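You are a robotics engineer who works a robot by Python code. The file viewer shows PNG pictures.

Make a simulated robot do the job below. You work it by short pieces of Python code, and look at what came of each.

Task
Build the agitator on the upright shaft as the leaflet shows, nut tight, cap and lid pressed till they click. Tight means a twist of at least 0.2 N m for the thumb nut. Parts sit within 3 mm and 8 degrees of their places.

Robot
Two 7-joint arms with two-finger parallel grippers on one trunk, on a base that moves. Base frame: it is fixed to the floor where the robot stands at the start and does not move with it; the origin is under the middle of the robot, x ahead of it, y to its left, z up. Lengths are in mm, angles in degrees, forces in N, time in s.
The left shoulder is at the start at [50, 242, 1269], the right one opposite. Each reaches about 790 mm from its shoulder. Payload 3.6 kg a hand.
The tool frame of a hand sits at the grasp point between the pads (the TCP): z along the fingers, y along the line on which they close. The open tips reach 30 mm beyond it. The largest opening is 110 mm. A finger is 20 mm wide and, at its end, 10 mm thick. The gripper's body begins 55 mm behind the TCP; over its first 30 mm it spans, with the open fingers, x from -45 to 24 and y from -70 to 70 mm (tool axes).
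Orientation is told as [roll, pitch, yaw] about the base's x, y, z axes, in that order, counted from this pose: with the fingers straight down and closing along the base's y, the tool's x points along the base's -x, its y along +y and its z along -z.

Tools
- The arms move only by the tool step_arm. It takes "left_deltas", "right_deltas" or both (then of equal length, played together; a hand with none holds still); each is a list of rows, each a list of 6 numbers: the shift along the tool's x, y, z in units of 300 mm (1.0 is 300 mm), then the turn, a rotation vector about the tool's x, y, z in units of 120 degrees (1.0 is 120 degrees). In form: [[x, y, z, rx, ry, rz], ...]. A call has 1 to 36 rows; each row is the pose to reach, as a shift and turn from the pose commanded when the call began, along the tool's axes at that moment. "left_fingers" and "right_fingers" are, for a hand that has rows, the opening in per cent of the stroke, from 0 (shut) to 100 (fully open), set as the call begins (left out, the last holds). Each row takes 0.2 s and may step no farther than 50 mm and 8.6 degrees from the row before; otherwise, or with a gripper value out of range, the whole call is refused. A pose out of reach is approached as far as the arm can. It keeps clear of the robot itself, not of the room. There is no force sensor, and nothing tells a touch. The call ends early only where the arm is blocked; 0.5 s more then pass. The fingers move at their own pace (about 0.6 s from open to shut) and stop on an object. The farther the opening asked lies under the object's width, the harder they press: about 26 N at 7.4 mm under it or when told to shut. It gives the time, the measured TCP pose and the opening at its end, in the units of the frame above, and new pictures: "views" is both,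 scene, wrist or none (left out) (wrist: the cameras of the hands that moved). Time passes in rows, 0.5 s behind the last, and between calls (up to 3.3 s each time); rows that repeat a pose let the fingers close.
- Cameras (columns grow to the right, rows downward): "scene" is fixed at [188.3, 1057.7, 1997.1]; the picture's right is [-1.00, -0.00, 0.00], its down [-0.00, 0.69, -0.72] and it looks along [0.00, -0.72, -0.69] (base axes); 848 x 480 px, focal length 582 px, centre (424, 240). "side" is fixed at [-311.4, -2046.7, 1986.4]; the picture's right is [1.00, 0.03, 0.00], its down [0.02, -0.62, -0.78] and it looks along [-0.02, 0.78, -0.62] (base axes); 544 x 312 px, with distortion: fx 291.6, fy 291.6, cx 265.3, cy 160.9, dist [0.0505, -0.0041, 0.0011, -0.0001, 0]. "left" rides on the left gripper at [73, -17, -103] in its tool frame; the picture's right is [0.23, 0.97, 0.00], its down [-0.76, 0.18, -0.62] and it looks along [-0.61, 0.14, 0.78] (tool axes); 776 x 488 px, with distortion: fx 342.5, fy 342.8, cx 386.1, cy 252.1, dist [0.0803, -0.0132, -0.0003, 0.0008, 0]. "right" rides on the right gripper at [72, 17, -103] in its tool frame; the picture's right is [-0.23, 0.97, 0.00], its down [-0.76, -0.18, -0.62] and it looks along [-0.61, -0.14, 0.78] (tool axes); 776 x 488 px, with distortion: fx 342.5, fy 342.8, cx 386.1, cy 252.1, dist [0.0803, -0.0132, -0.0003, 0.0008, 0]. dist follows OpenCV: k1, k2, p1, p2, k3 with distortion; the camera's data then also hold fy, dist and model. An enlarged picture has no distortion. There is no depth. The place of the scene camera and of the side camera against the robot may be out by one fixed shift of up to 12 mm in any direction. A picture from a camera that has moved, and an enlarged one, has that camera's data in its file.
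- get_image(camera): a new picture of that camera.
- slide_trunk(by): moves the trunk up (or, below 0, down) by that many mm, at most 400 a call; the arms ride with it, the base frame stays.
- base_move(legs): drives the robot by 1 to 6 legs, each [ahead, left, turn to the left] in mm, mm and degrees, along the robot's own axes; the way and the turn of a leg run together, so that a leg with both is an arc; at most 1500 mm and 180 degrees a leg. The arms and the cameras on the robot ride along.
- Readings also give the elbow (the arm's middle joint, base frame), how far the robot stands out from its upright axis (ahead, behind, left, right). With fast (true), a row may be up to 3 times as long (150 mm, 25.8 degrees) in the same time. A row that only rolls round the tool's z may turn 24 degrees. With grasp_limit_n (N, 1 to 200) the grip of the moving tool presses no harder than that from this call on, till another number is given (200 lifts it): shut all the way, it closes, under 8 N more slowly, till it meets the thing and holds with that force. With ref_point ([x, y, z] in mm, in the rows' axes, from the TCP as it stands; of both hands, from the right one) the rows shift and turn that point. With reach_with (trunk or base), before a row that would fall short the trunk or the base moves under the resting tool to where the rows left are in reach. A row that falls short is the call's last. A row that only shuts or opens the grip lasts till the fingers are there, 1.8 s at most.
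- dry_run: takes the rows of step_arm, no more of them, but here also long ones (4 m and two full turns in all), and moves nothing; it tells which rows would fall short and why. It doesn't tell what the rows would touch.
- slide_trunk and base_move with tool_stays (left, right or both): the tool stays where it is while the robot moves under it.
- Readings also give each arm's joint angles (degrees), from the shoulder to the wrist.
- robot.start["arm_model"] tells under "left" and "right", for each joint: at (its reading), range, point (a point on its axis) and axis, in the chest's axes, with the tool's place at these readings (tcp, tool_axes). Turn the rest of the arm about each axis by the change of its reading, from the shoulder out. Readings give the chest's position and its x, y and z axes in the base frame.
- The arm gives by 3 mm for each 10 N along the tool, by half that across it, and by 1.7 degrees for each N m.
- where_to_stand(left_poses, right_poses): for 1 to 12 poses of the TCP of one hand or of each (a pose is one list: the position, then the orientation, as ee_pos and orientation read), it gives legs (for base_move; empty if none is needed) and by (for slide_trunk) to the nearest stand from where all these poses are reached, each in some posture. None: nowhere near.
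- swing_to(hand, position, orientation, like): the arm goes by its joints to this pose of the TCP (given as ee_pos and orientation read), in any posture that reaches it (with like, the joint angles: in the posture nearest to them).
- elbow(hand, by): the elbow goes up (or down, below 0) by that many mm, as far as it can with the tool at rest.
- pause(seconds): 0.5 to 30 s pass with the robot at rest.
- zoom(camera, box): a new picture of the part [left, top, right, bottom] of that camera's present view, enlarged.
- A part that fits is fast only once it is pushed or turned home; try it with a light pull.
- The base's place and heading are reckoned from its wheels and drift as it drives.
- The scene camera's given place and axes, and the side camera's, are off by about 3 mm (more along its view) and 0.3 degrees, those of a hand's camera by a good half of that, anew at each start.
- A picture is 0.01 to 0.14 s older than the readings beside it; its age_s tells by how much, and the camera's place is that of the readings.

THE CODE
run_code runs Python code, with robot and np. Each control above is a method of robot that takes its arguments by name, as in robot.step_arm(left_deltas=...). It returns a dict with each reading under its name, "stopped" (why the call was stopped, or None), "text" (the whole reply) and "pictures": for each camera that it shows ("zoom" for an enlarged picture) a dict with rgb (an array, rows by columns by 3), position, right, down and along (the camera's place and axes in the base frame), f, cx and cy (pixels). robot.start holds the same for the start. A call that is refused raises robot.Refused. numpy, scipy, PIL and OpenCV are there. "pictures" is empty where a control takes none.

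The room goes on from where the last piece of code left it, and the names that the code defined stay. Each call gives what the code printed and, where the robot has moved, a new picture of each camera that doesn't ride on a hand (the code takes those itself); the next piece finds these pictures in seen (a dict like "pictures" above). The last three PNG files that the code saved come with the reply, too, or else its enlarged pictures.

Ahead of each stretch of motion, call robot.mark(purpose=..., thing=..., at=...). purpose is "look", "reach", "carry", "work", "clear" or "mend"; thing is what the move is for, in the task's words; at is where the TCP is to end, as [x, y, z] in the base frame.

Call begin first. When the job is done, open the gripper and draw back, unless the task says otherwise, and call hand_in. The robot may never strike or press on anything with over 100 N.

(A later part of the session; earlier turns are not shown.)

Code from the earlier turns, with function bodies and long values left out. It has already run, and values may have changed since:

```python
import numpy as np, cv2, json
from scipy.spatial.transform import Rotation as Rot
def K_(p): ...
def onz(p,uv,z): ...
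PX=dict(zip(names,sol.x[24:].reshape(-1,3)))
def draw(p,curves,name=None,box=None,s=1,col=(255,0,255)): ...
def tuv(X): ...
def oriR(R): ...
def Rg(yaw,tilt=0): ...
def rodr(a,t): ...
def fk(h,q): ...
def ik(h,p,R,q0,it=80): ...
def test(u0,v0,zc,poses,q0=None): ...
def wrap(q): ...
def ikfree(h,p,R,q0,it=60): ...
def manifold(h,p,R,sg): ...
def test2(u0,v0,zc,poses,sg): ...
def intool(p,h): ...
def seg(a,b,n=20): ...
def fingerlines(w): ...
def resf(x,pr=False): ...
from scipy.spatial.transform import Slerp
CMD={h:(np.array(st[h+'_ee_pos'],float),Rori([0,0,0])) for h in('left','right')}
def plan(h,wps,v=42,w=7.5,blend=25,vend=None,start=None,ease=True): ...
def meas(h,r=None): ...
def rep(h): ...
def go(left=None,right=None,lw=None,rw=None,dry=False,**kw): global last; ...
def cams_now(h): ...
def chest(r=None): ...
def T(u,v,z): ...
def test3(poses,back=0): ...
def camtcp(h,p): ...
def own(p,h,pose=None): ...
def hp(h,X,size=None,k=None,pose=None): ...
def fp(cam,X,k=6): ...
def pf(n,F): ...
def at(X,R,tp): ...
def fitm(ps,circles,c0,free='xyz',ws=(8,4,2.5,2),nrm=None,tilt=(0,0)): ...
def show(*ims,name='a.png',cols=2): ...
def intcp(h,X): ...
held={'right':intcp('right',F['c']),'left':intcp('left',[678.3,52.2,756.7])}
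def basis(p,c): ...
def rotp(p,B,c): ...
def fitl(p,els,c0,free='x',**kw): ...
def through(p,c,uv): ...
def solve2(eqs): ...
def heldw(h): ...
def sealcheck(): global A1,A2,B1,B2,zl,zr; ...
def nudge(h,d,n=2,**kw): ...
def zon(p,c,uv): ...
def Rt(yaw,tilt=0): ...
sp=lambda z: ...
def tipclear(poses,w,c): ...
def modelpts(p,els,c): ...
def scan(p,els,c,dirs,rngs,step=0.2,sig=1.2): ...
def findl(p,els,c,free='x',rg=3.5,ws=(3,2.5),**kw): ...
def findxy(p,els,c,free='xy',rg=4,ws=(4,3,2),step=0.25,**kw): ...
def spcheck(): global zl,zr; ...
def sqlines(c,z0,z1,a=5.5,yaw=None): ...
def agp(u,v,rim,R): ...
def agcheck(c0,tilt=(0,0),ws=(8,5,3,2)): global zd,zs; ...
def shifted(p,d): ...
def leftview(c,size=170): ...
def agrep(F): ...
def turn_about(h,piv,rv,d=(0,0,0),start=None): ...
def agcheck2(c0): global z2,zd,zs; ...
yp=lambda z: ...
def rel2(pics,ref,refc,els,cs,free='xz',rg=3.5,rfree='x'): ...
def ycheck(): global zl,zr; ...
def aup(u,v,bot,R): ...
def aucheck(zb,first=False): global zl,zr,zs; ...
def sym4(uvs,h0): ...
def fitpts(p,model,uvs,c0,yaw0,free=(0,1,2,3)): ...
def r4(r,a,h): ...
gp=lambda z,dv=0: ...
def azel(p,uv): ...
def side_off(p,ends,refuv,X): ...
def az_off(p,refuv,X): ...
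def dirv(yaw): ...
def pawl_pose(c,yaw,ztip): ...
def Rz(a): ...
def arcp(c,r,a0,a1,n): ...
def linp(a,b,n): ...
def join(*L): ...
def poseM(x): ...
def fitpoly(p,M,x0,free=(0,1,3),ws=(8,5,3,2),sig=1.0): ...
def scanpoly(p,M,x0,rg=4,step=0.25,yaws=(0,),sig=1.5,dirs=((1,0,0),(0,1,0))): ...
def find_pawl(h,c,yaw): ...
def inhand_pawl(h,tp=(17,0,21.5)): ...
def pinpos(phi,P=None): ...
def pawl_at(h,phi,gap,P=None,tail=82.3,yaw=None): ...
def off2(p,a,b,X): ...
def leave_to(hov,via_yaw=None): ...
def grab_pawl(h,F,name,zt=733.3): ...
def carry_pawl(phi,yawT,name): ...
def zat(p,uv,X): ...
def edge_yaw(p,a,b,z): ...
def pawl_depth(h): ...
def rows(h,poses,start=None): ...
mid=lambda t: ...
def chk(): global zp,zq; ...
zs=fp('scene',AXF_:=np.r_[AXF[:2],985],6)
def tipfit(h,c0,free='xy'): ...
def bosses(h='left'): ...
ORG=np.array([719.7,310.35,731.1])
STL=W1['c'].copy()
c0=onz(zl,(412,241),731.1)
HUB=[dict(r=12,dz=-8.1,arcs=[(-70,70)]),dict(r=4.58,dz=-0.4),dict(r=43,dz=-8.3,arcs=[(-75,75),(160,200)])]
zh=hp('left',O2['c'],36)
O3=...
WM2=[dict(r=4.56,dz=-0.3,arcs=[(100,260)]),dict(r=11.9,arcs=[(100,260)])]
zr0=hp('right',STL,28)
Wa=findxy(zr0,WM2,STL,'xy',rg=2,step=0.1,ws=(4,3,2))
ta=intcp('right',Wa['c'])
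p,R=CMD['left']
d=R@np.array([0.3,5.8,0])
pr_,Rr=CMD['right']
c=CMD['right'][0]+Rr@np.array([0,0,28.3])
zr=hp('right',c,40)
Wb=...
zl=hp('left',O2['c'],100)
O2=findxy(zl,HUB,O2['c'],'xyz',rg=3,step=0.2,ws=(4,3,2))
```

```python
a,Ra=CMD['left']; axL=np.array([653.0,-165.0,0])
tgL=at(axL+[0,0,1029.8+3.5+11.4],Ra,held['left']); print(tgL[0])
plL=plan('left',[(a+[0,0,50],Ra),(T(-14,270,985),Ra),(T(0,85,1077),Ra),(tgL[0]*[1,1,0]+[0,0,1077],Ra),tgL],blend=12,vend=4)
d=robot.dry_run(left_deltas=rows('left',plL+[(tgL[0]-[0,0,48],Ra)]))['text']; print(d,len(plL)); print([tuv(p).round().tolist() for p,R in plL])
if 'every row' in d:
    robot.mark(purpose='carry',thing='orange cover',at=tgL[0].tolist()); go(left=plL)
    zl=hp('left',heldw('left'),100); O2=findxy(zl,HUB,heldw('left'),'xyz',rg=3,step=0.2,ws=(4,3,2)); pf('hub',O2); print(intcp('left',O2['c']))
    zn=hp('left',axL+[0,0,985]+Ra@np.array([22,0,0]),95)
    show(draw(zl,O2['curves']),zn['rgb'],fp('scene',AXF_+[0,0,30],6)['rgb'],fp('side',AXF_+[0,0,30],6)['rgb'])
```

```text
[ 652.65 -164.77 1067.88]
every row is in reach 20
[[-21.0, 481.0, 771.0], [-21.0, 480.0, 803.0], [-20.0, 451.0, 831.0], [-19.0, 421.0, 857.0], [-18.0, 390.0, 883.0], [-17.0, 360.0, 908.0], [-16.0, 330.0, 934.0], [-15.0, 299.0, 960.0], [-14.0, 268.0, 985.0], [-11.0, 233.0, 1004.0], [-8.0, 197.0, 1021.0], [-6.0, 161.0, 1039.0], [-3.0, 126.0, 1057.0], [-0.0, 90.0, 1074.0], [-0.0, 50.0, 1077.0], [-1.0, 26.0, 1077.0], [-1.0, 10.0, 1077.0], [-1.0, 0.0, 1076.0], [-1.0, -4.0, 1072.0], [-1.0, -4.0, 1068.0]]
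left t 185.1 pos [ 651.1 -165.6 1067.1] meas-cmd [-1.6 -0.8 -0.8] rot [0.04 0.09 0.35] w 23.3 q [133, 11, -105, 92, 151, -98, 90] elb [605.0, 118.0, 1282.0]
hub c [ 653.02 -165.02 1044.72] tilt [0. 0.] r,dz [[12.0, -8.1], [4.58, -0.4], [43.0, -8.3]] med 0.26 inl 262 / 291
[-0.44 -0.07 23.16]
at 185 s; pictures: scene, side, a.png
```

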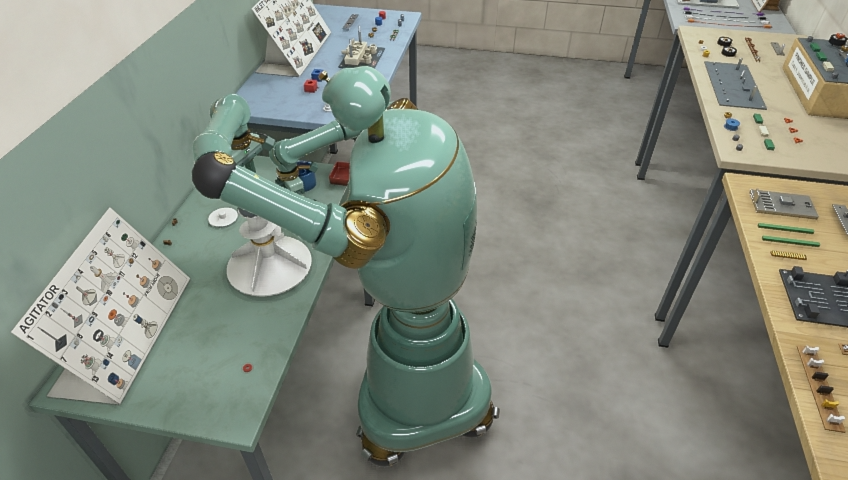

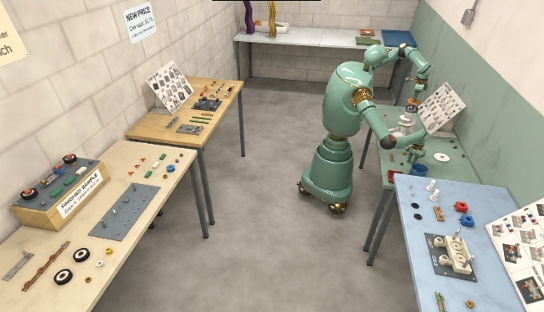

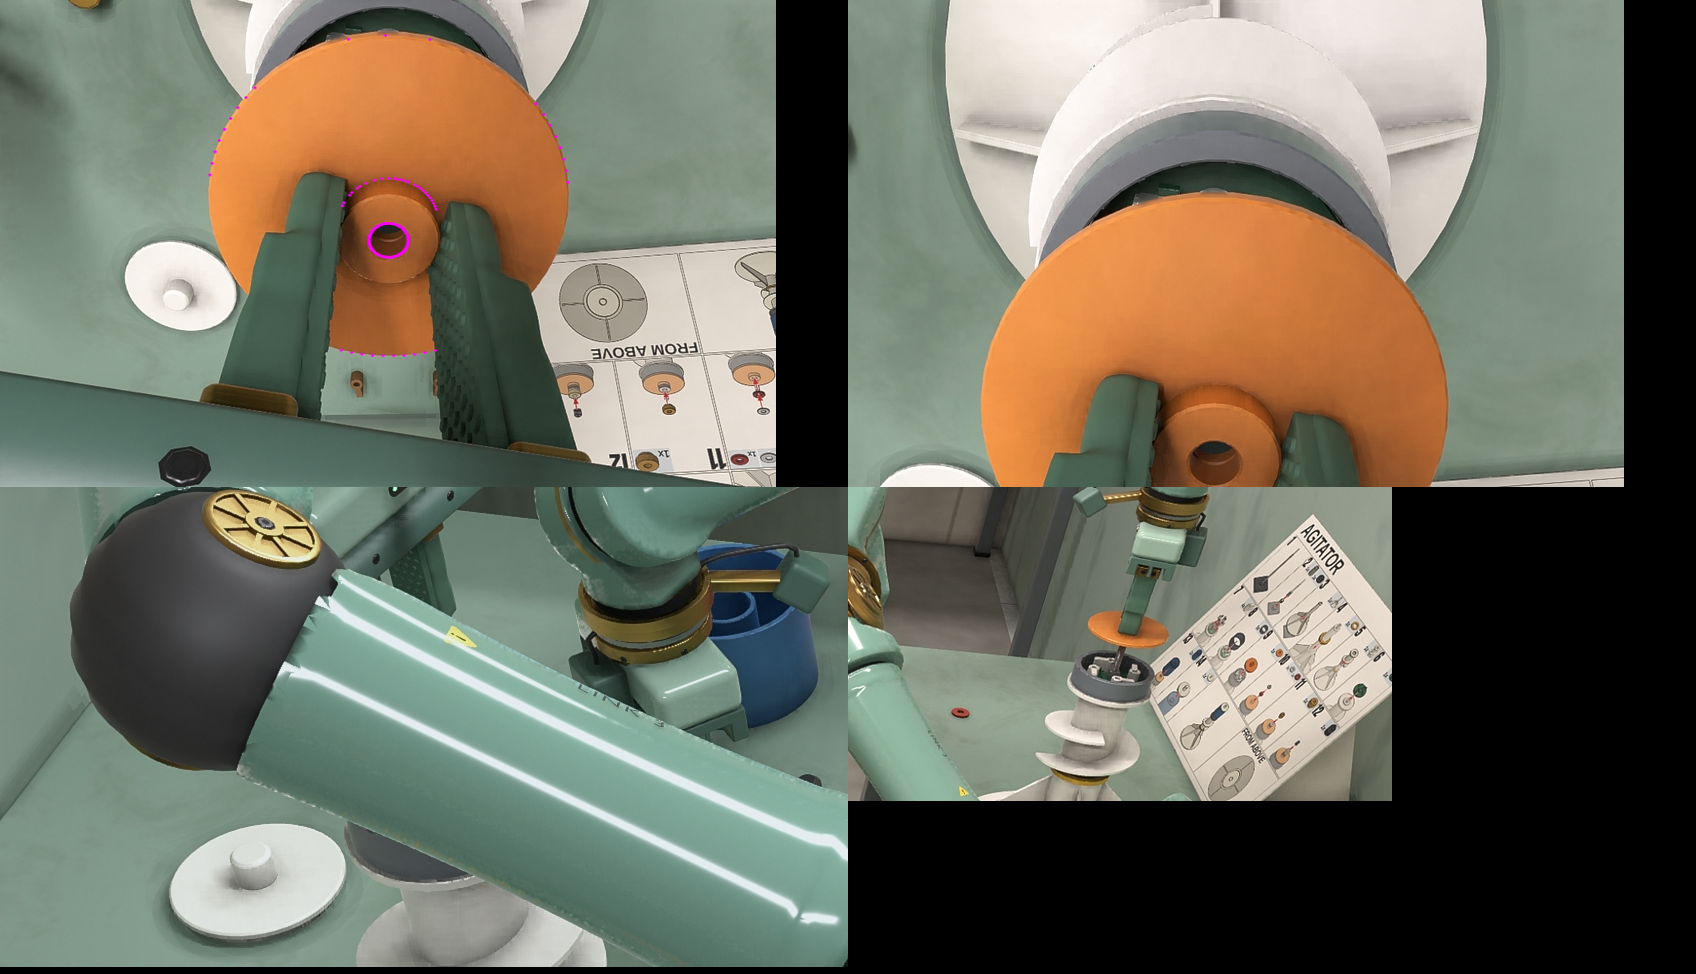

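```python
zn=hp('left',axL+[0,0,985]+Ra@np.array([30,0,0]),62)
RN=[dict(r=37.55,arcs=[(-35,35)]),dict(r=43,dz=-22,arcs=[(-55,55)]),dict(r=46,dz=-22,arcs=[(-55,55)])]
for zz in (983.5,985,986.5):
    F=findxy(zn,RN,axL+[0,0,zz],'xy',rg=3,step=0.2,ws=(4,3,2)); print(zz,F['c'],F['med'],F['inl'],F['n'],'tool',Ra.T@(F['c']-O2['c']))
F=findxy(zn,[dict(r=37.55,arcs=[(-35,35)]),dict(r=43,dz=-22,arcs=[(-55,55)])],axL+[0,0,985],'xy',rg=3,step=0.2,ws=(4,3,2)); print(F['c'],F['med'],'tool',Ra.T@(F['c']-O2['c']))
zd=fp('side',AXF_+[0,0,30],6)
show(draw(zn,F['curves']),cv2.resize(zd['rgb'][80:230,200:350],None,fx=3.2,fy=3.2,interpolation=cv2.INTER_CUBIC))
```

```text
983.5 [ 653.7  -164.81  983.5 ] 0.4 96 109 tool [-0.52  0.48 61.22]
985 [ 653.45 -164.65  985.  ] 0.33 110 113 tool [-0.23  0.52 59.72]
986.5 [ 653.24 -164.56  986.5 ] 0.4 96 103 tool [ 0.01  0.51 58.22]
[ 653.45 -164.66  985.  ] 0.26 tool [-0.22  0.51 59.72]
at 185 s; pictures: a.png
```

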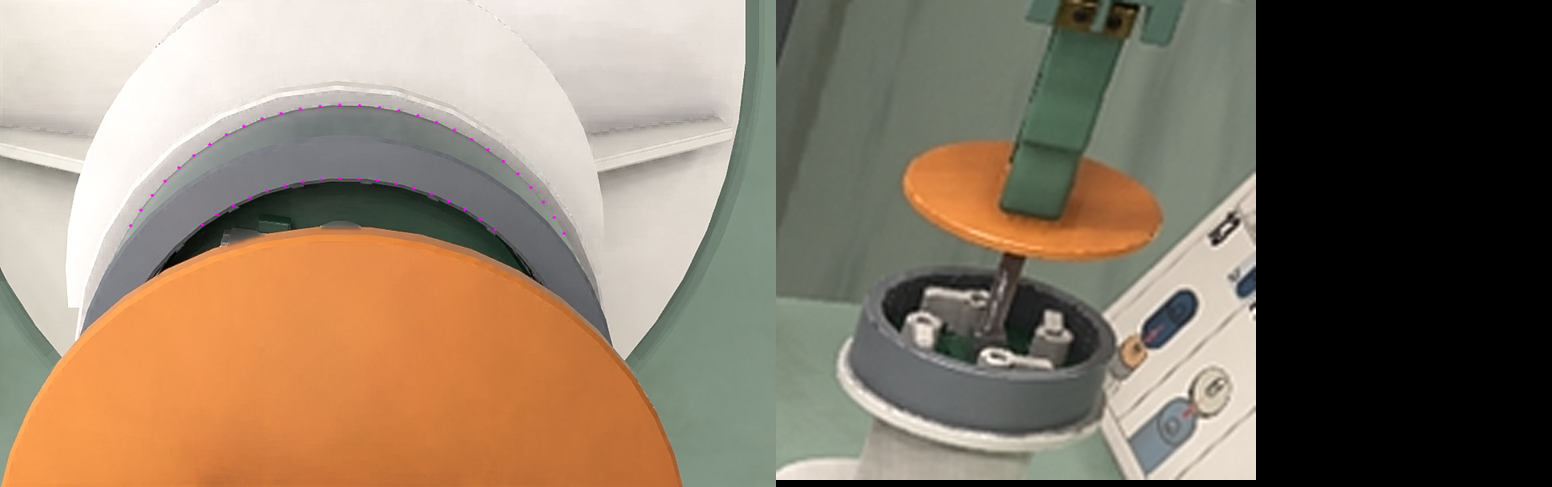

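```python
p,R=CMD['left']; d=np.array([-0.1,0.5,0])
robot.mark(purpose='carry',thing='orange cover',at=(p+d-[0,0,48]).tolist())
go(left=[(p+d-[0,0,k],R) for k in (1.5,3.5,6,9,13,17)])
def ochk():
    zl=hp('left',heldw('left'),100); O2=findxy(zl,HUB,heldw('left'),'xyz',rg=3,step=0.2,ws=(4,3,2)); print('held',intcp('left',O2['c']),O2['med'])
    zn=hp('left',axL+[0,0,985]+Ra@np.array([30,0,0]),62)
    F=findxy(zn,[dict(r=43,dz=-22,arcs=[(-55,55)]),dict(r=46,dz=-22,arcs=[(-55,55)])],axL+[0,0,985],'xy',rg=2.4,step=0.2,ws=(4,3,2)); print(F['c'],F['med'],'ring-hub',F['c']-O2['c'])
    show(hp('left',heldw('left'),40)['rgb'],draw(zn,F['curves']),cv2.resize(fp('side',AXF_+[0,0,30],6)['rgb'][80:230,200:350],None,fx=3.2,fy=3.2,interpolation=cv2.INTER_CUBIC))
ochk()
```

```text
left t 186.7 pos [ 651.2 -165.5 1049.2] meas-cmd [-1.4 -1.2 -1.7] rot [0.04 0.09 0.25] w 23.3 q [131, 11, -106, 94, 148, -96, 91] elb [608.0, 120.0, 1275.0]
held [-0.52 -0.03 23.17] 0.45
[ 652.47 -164.58  985.  ] 0.22 ring-hub [ -0.54  -0.06 -42.71]
at 187 s; pictures: scene, side, a.png
```

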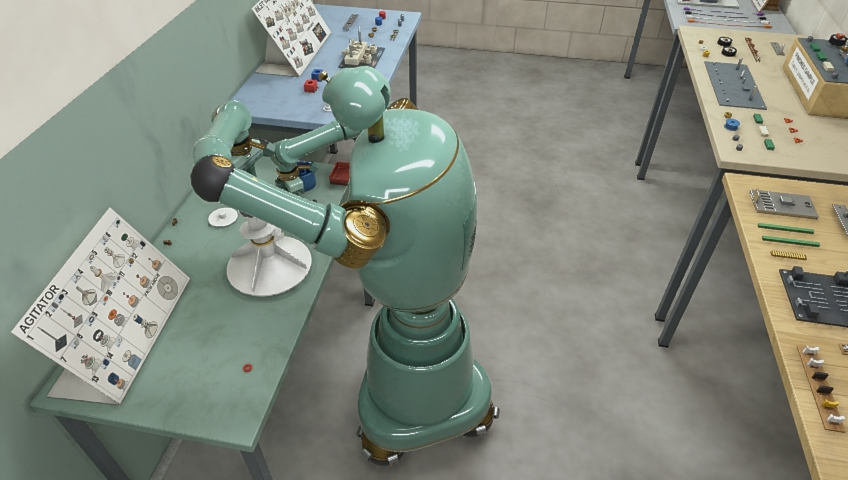

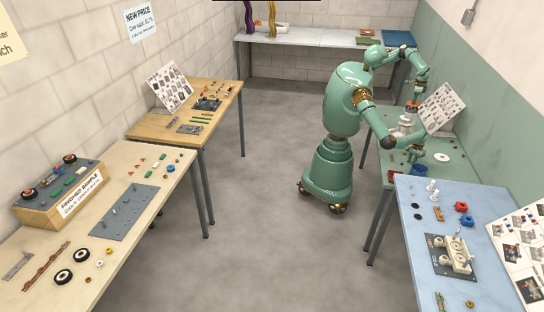

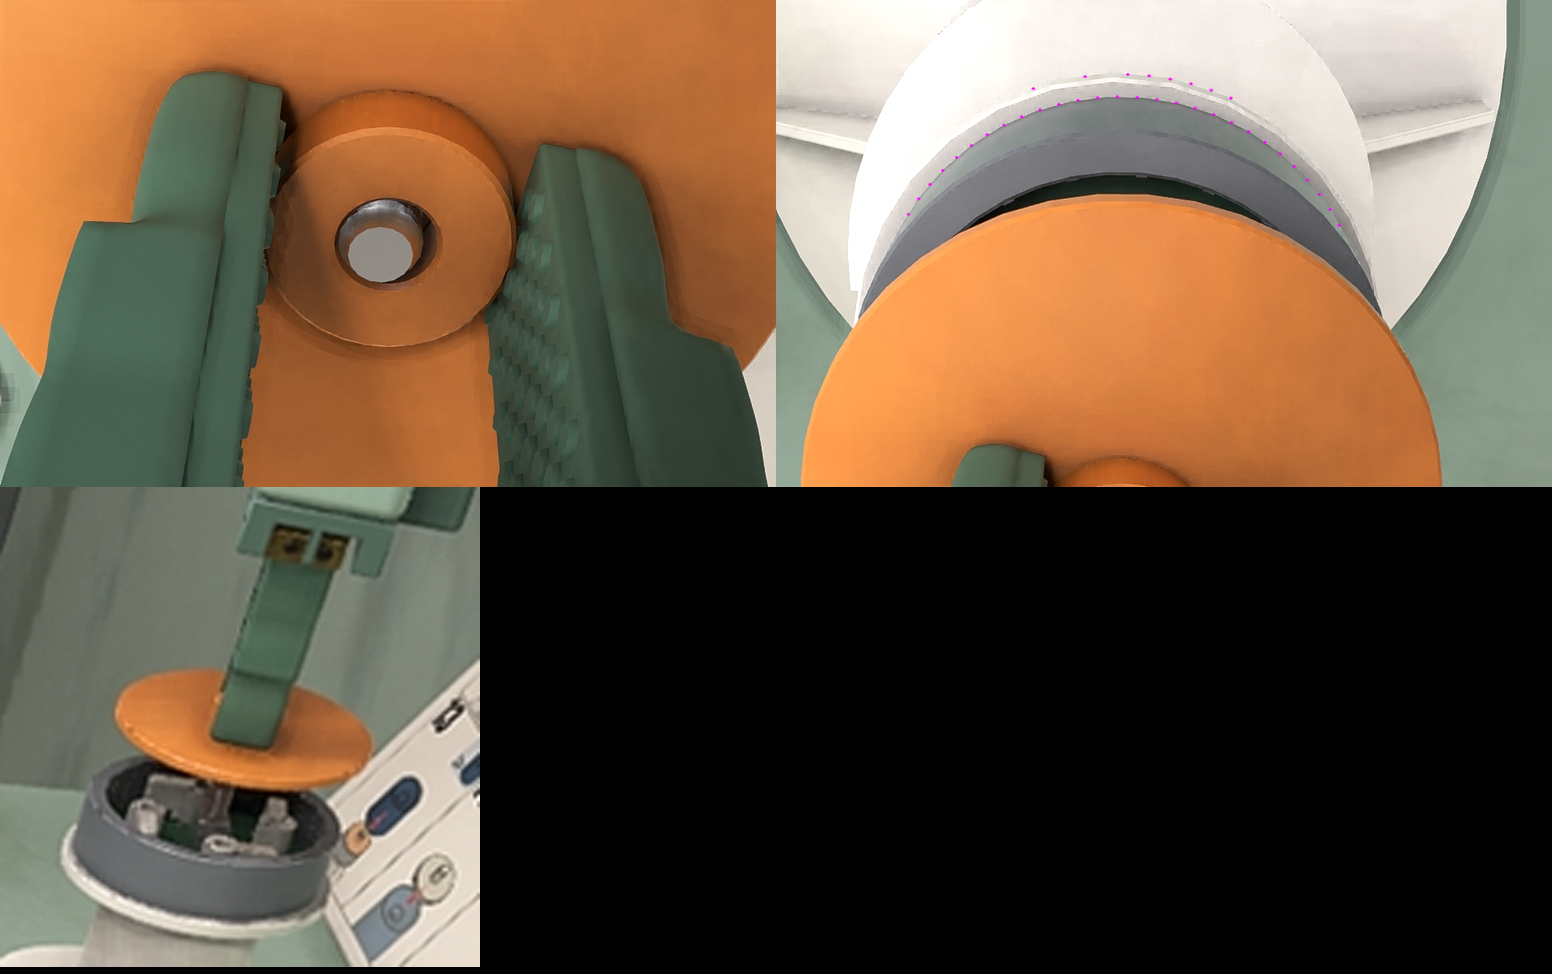

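```python
p,R=CMD['left']; d=np.array([-0.7,-0.2,0])
go(left=[(p+d-[0,0,k],R) for k in (3,9,16,22,26.5,29.5,31.3)])
ochk()
```

```text
left t 188.4 pos [ 651.3 -166.3 1019.2] meas-cmd [-0.6 -1.8 -0.4] rot [0.04 0.09 0.35] w 23.3 q [128, 11, -107, 95, 144, -93, 91] elb [617.0, 116.0, 1259.0]
held [ 0.21  0.01 22.59] 0.61
[ 652.13 -163.96  985.  ] 0.2 ring-hub [  0.46   0.41 -11.99]
at 188 s; pictures: scene, side, a.png
```

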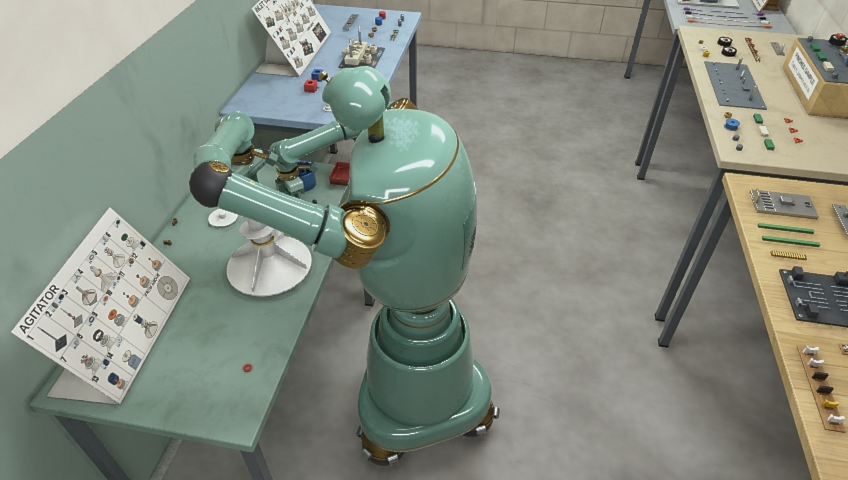

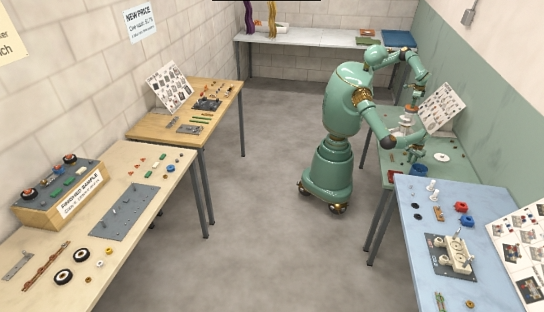

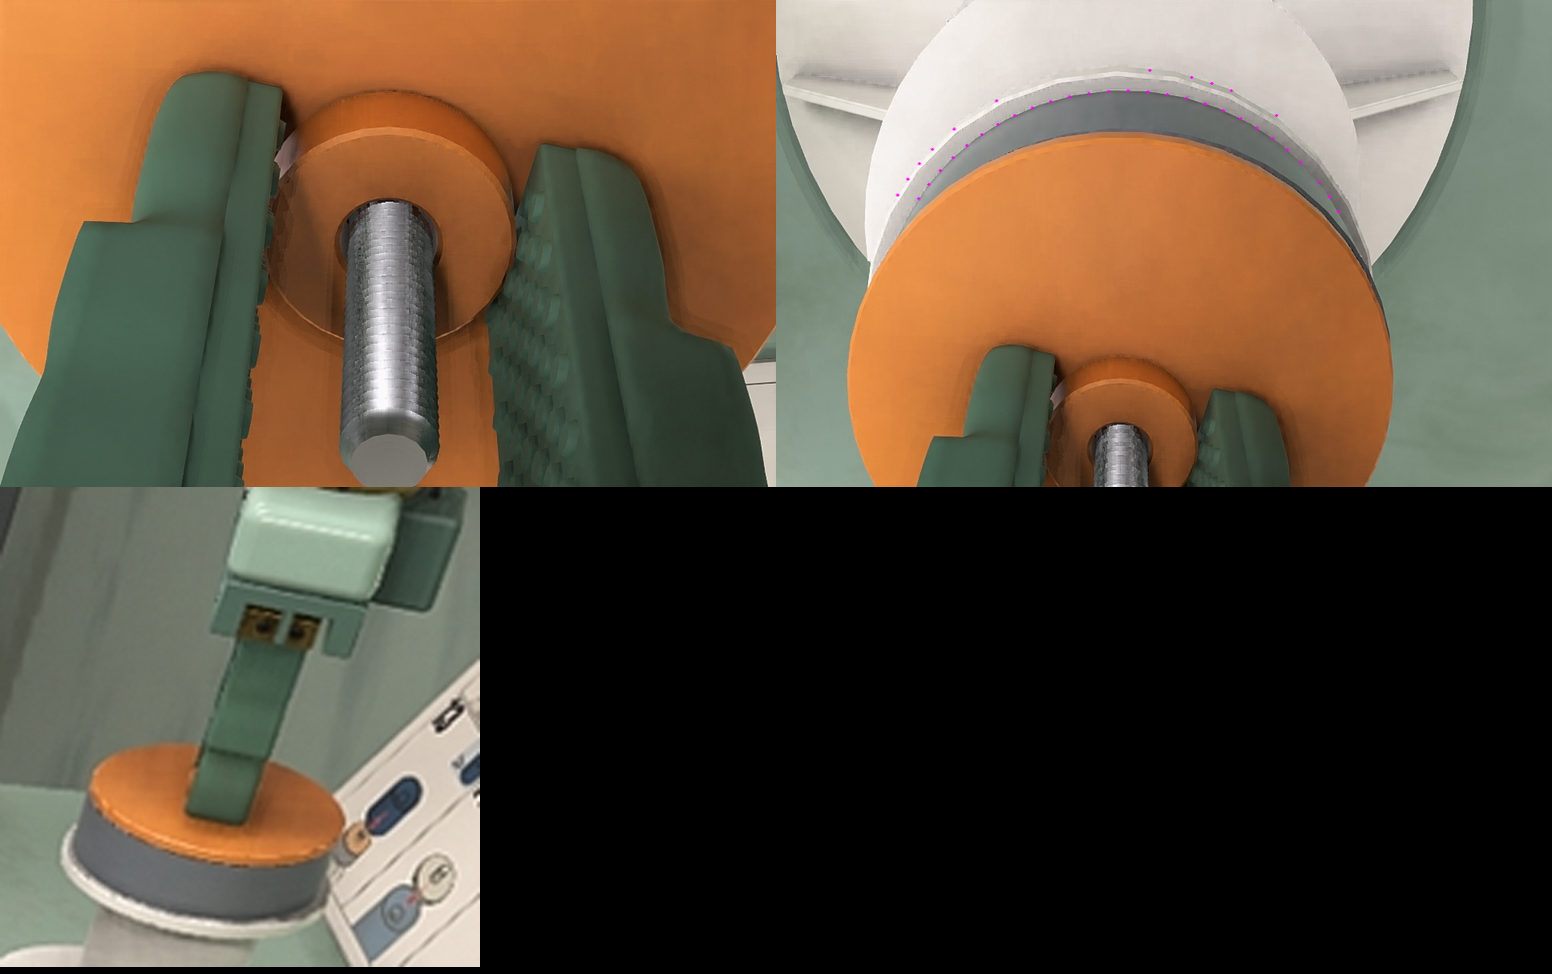

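```python
red=PX['red']+[2,-5.5,0.3]; a,Ra=CMD['left']
hovL=(np.r_[red[:2],720+30+14],Ra)
def away(h,hov,top=1072,side=75,hold=2):
    a,Ra=CMD[h]; s=1 if h=='left' else -1; hv=tuv(hov[0]); sl=Slerp([0,1],Rot.from_matrix([Ra,hov[1]])); m=lambda t: sl(t).as_matrix()
    return [(a,Ra)]*hold+plan(h,[(a*[1,1,0]+[0,0,top],Ra),(T(hv[0]*0.15,s*side,top),m(0.1)),(T(hv[0]*0.8,s*max(abs(hv[1])*0.8,165),915),m(0.7)),(hov[0]+[0,0,35],hov[1]),hov],blend=14,vend=6)
plL=away('left',hovL)
d=robot.dry_run(left_deltas=rows('left',plL+[(hovL[0]-[0,0,15],hovL[1])]))['text']; print(d,len(plL)); print([tuv(p).round().tolist() for p,R in plL])
if 'every row' in d:
    robot.mark(purpose='reach',thing='red washer',at=hovL[0].tolist()); go(left=plL,lw=34); held.pop('left')
    zl=hp('left',red,40); zs=fp('scene',AXF_,6)
    REDM=[dict(r=11.95,dz=-3,arcs=[(-70,70)]),dict(r=11.95,dz=-0.3,arcs=[(100,260)]),dict(r=4.56,dz=-0.3,arcs=[(-70,70)]),dict(r=4.56,dz=-3,arcs=[(120,240)])]
    F=findxy(zl,REDM,red,'xyz',rg=4,step=0.15,ws=(4,3,2)); pf('red',F)
    show(draw(zl,F['curves']),zs['rgb'])
```

```text
every row is in reach 19
[[-2.0, -4.0, 1020.0], [-2.0, -4.0, 1020.0], [-2.0, -4.0, 1036.0], [-2.0, -2.0, 1069.0], [-7.0, 39.0, 1072.0], [-12.0, 79.0, 1068.0], [-20.0, 111.0, 1044.0], [-27.0, 143.0, 1019.0], [-35.0, 175.0, 994.0], [-43.0, 207.0, 969.0], [-50.0, 239.0, 944.0], [-58.0, 271.0, 918.0], [-63.0, 294.0, 885.0], [-68.0, 315.0, 849.0], [-72.0, 335.0, 816.0], [-74.0, 345.0, 794.0], [-74.0, 345.0, 779.0], [-74.0, 345.0, 770.0], [-74.0, 345.0, 764.0]]
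left t 193.0 pos [643.5 190.4 764.2] meas-cmd [-1.2 -1.7  0.2] rot [0.09 0.18 0.25] w 34.3 q [98, 71, -121, 118, 90, -72, 58] elb [509.0, 398.0, 1106.0]
red c [643.58 193.31 723.97] tilt [0. 0.] r,dz [[11.95, -3.0], [11.95, -0.3], [4.56, -0.3], [4.56, -3.0]] med 0.28 inl 256 / 262
at 193 s; pictures: scene, side, a.png
```

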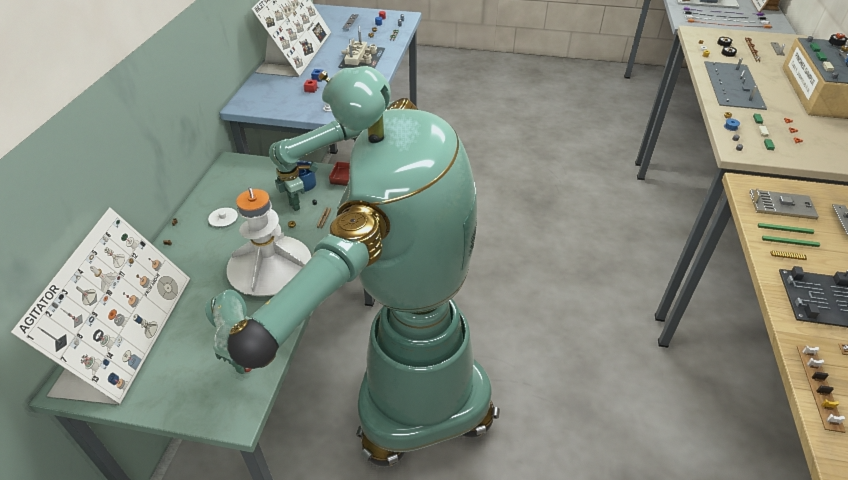

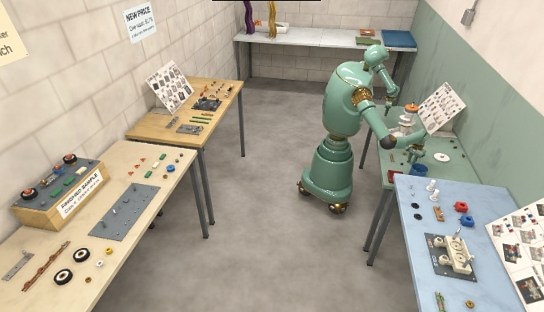

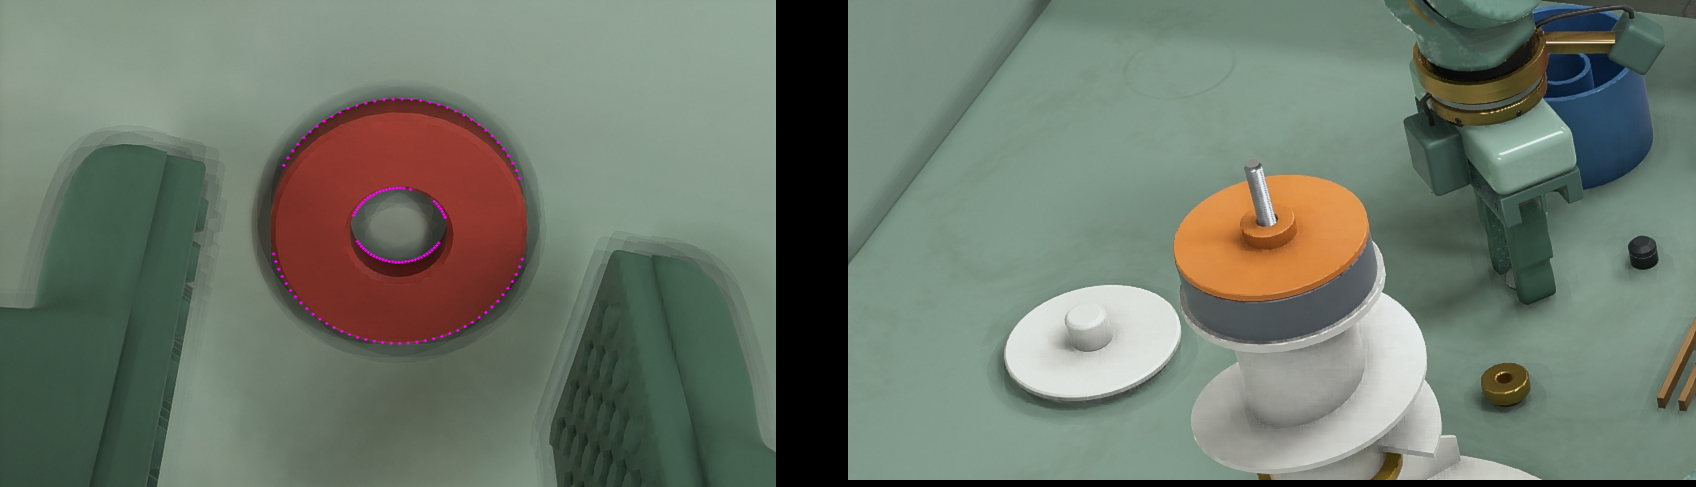

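```python
RED=F['c'].copy(); gL=(np.r_[RED[:2],751.4],CMD['left'][1])
robot.mark(purpose='reach',thing='red washer',at=gL[0].tolist())
go(left=plan('left',[(gL[0]+[0,0,6],gL[1]),gL],v=5,vend=1.5,blend=2))
zl=hp('left',RED,40); F=findxy(zl,REDM,RED,'xyz',rg=3,step=0.15,ws=(4,3,2)); t=intcp('left',F['c']); print(t,F['med'])
ims=[draw(zl,F['curves'])]
if abs(t[0])<1.5 and abs(t[1])<2 and t[2]<28.6:
    go(left=[CMD['left']]*3,lw=0,grasp_limit_n=15)
    zl=hp('left',RED,40); F=findxy(zl,REDM,F['c'],'xyz',rg=2,step=0.15,ws=(4,3,2)); held['left']=intcp('left',F['c']); print(held['left'],F['med']); ims.append(draw(zl,F['curves']))
show(*ims)
```

```text
left t 194.1 pos [641.2 192.3 752.5] meas-cmd [-2.4 -1.   1.1] rot [0.09 0.18 0.35] w 34.3 q [96, 71, -121, 117, 88, -69, 57] elb [512.0, 395.0, 1099.0]
[-0.91 -0.23 28.13] 0.29
left t 195.5 pos [640.7 192.5 750. ] meas-cmd [-2.9 -0.8 -1.4] rot [0.09 0.18 0.25] w 23.4 q [95, 71, -121, 117, 88, -69, 57] elb [512.0, 398.0, 1100.0]
[-2.37 -0.12 27.68] 0.36
at 196 s; pictures: scene, side, a.png
```

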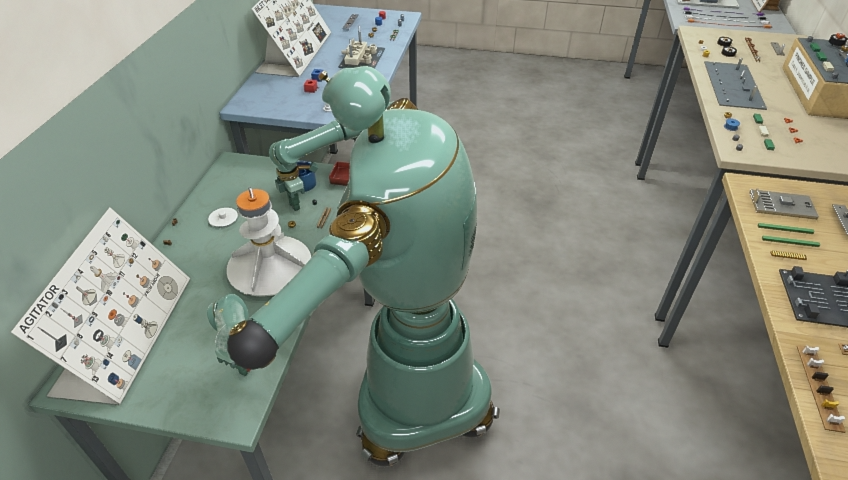

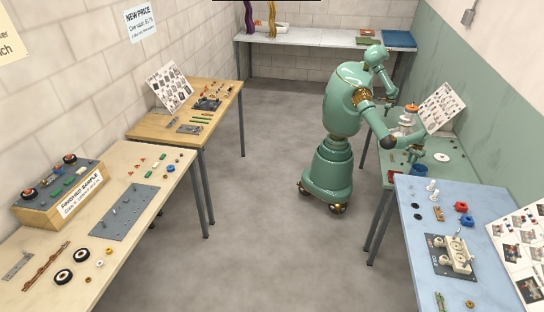

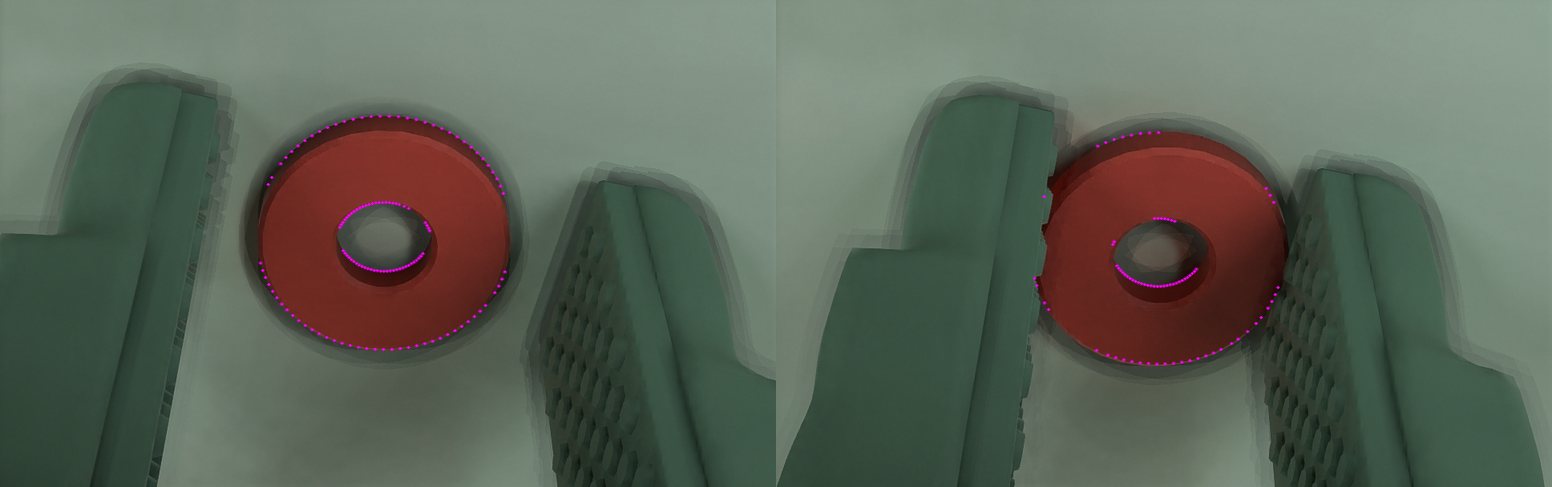

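```python
a,Ra=CMD['left']; axL=np.array([653.0,-164.7,0])
tgL=at(axL+[0,0,1029.8+3.5+3],Ra,held['left']); print(tgL[0])
plL=plan('left',[(a+[0,0,45],Ra),(T(-38,200,980),Ra),(T(-6,55,1074),Ra),(tgL[0]*[1,1,0]+[0,0,1074],Ra),tgL],blend=10,vend=4)
d=robot.dry_run(left_deltas=rows('left',plL+[(tgL[0]-[0,0,37],Ra)]))['text']; print(d,len(plL)); print([tuv(p).round().tolist() for p,R in plL])
if 'every row' in d:
    robot.mark(purpose='carry',thing='red washer',at=tgL[0].tolist()); go(left=plL)
    zl=hp('left',heldw('left'),40); F=findxy(zl,REDM,heldw('left'),'xyz',rg=2,step=0.15,ws=(4,3,2)); print(intcp('left',F['c']),F['med'])
    zn=hp('left',axL+[0,0,1003],60)
    show(draw(zl,F['curves']),zn['rgb'],hp('left',axL+[0,0,990],110)['rgb'],cv2.resize(fp('side',AXF_+[0,0,30],6)['rgb'][80:230,200:350],None,fx=3.2,fy=3.2,interpolation=cv2.INTER_CUBIC))
```

```text
[ 650.91 -163.57 1063.98]
every row is in reach 17
[[-75.0, 346.0, 768.0], [-74.0, 343.0, 800.0], [-68.0, 318.0, 832.0], [-62.0, 293.0, 864.0], [-55.0, 267.0, 896.0], [-49.0, 242.0, 927.0], [-42.0, 217.0, 959.0], [-35.0, 188.0, 988.0], [-28.0, 154.0, 1010.0], [-20.0, 120.0, 1032.0], [-13.0, 86.0, 1054.0], [-6.0, 52.0, 1074.0], [-4.0, 26.0, 1074.0], [-3.0, 10.0, 1074.0], [-3.0, 0.0, 1073.0], [-3.0, -3.0, 1068.0], [-3.0, -3.0, 1064.0]]
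left t 199.2 pos [ 647.9 -164.  1062.8] meas-cmd [-3.  -0.4 -1.2] rot [0.09 0.18 0.25] w 23.4 q [133, 11, -105, 93, 151, -98, 91] elb [606.0, 122.0, 1283.0]
[-1.19 -0.38 25.72] 0.29
at 199 s; pictures: scene, side, a.png
```

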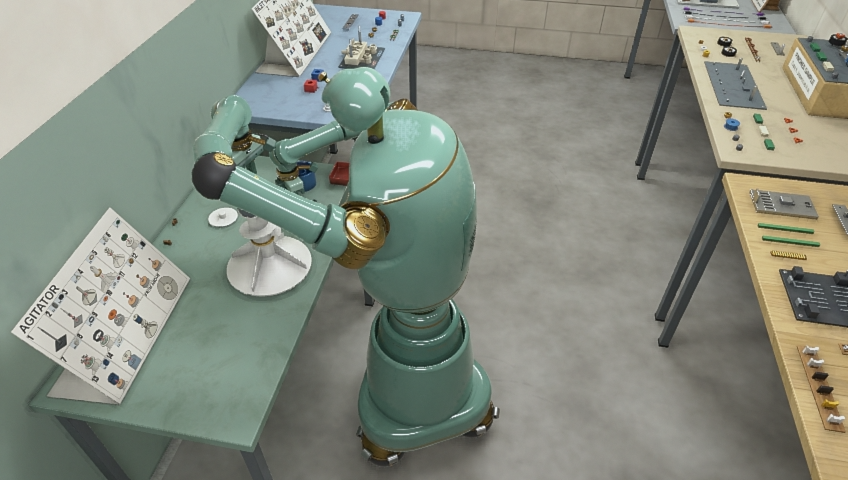

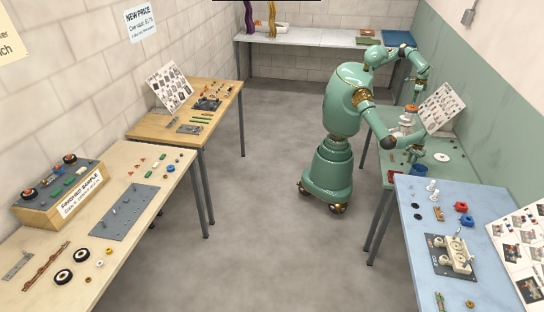

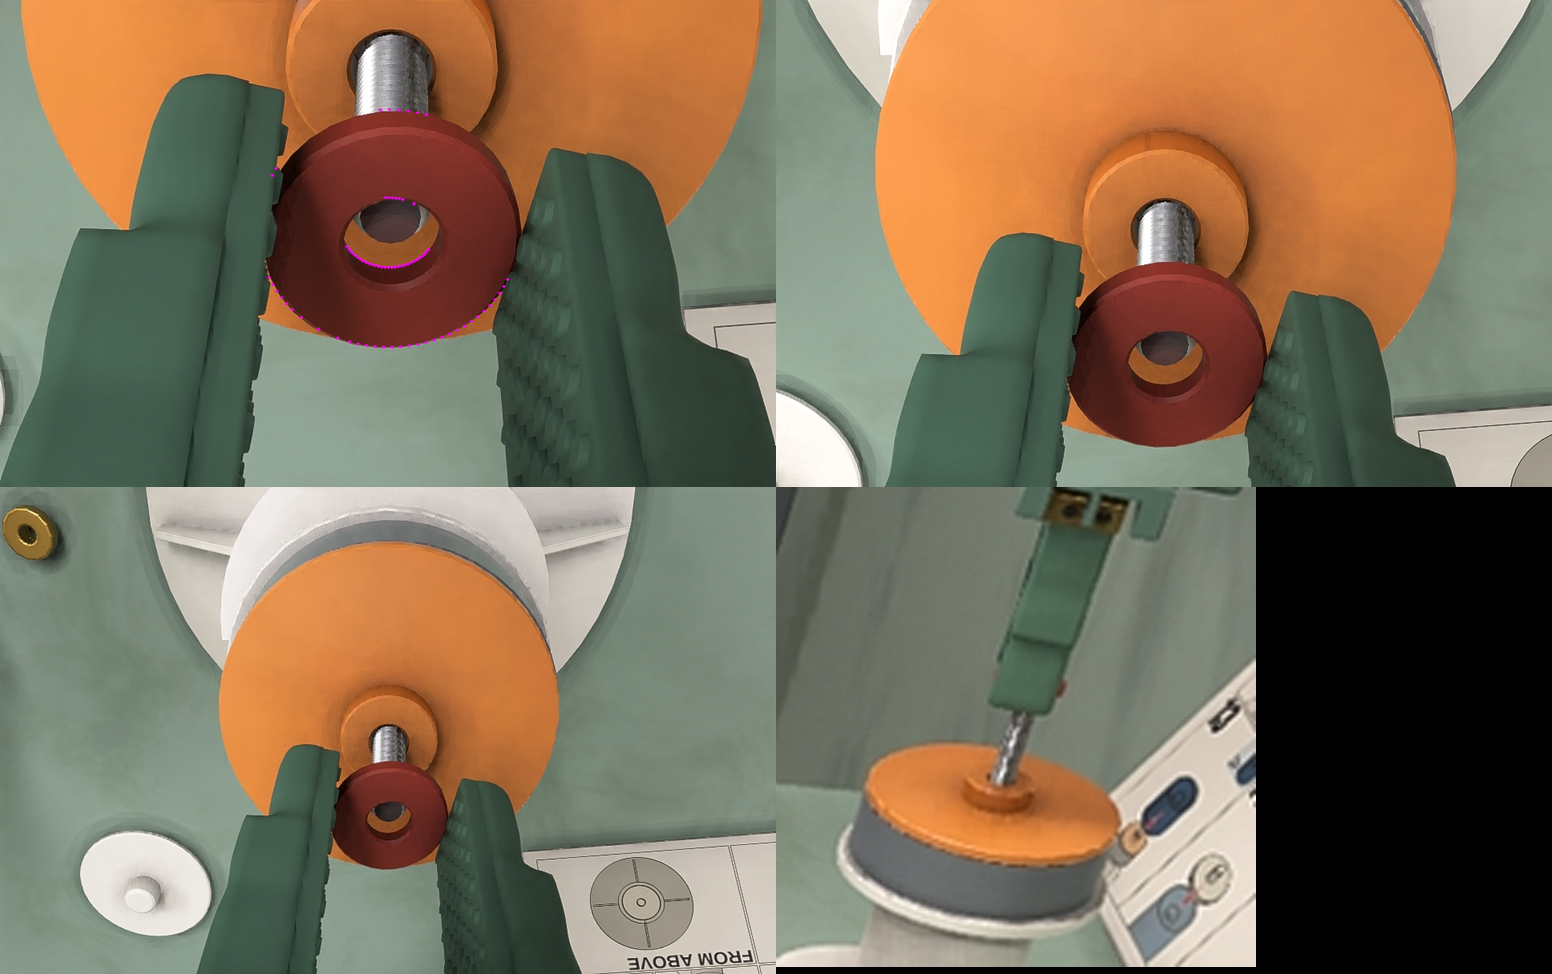

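```python
def axfit(h,c0,zhub=996.6):
    z=hp(h,np.r_[c0[:2],1000],100)
    F=findxy(z,[dict(r=43,dz=-8.3,arcs=[(-100,100)]),dict(r=12,dz=-8.1,arcs=[(-70,70)]),dict(r=4.58,dz=-0.4,arcs=[(-90,90)])],np.r_[c0[:2],zhub],'xyz',rg=3,step=0.2,ws=(4,3,2)); pf('cover',F); return F,z
Fa,za=axfit('left',axL)
zt_=hp('left',axL+[0,0,1030],16)
for zz in (1029,1030,1031):
    Ft=findxy(zt_,[dict(r=2.93,arcs=[(100,260)])],axL+[0,0,zz],'xy',rg=2,step=0.1,ws=(6,4,3)); print(zz,Ft['c'],Ft['med'])
print(heldw('left'))
show(draw(za,Fa['curves']),draw(zt_,Ft['curves']))
```

```text
cover c [ 653.57 -164.25  999.4 ] tilt [0. 0.] r,dz [[43.0, -8.3], [12.0, -8.1], [4.58, -0.4]] med 0.44 inl 135 / 163
1029 [ 654.56 -164.9  1029.  ] 0.25
1030 [ 653.96 -164.76 1030.  ] 0.25
1031 [ 653.36 -164.62 1031.  ] 0.24
[ 653.  -164.7 1036.3]
at 199 s; pictures: a.png
```

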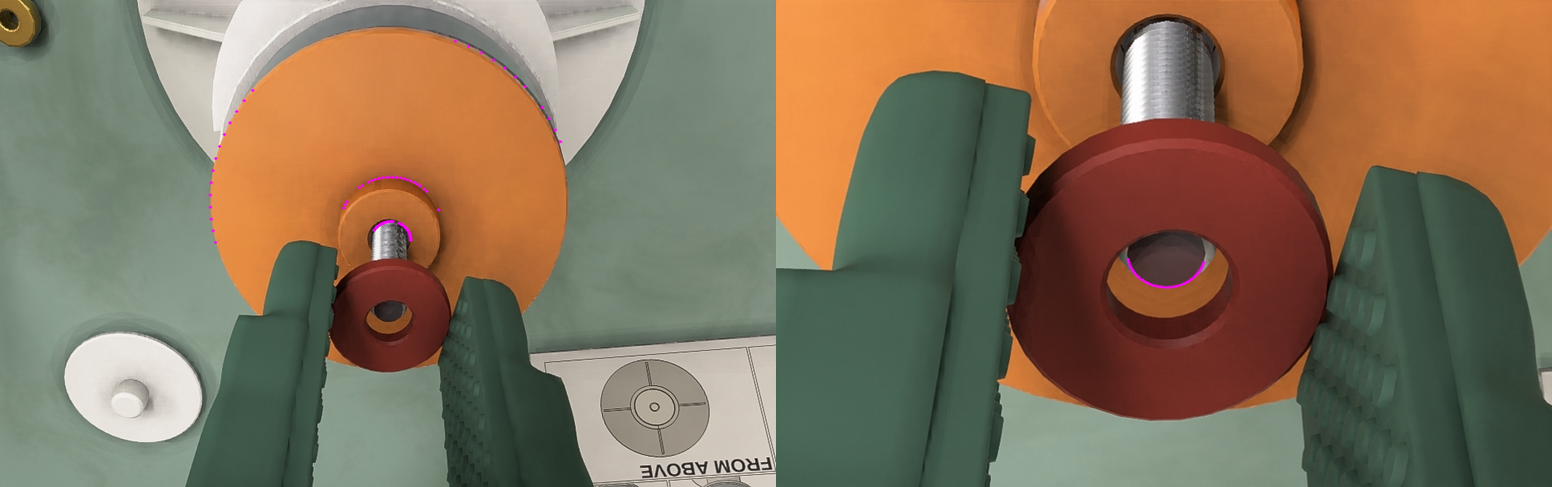

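```python
p,R=CMD['left']
ks=[1.5,3.5,6,10,17,24,30,33.8,35.9]
robot.mark(purpose='carry',thing='red washer',at=(p+[-0.8,0.6,-35.9]).tolist())
go(left=[(p+np.array([0.35,0,0])+np.array([-1.2,0.6,0])*np.clip((k-3.5)/25,0,1)-[0,0,k],R) for k in ks])
zl=hp('left',heldw('left'),40); F=findxy(zl,REDM[:2],heldw('left'),'xy',rg=2,step=0.15,ws=(4,3,2)); print(intcp('left',F['c']),F['med'])
show(draw(zl,F['curves']),hp('left',axL+[0,0,995],100)['rgb'],cv2.resize(fp('side',AXF_+[0,0,30],6)['rgb'][80:230,200:350],None,fx=3.2,fy=3.2,interpolation=cv2.INTER_CUBIC))
```

```text
left t 201.3 pos [ 649.1 -164.7 1028.8] meas-cmd [-1.  -1.7  0.7] rot [-0.22 -0.    0.15] w 23.4 q [130, 12, -106, 96, 145, -93, 91] elb [616.0, 117.0, 1263.0]
[-2.09  0.21 27.68] 0.41
at 201 s; pictures: scene, side, a.png
```

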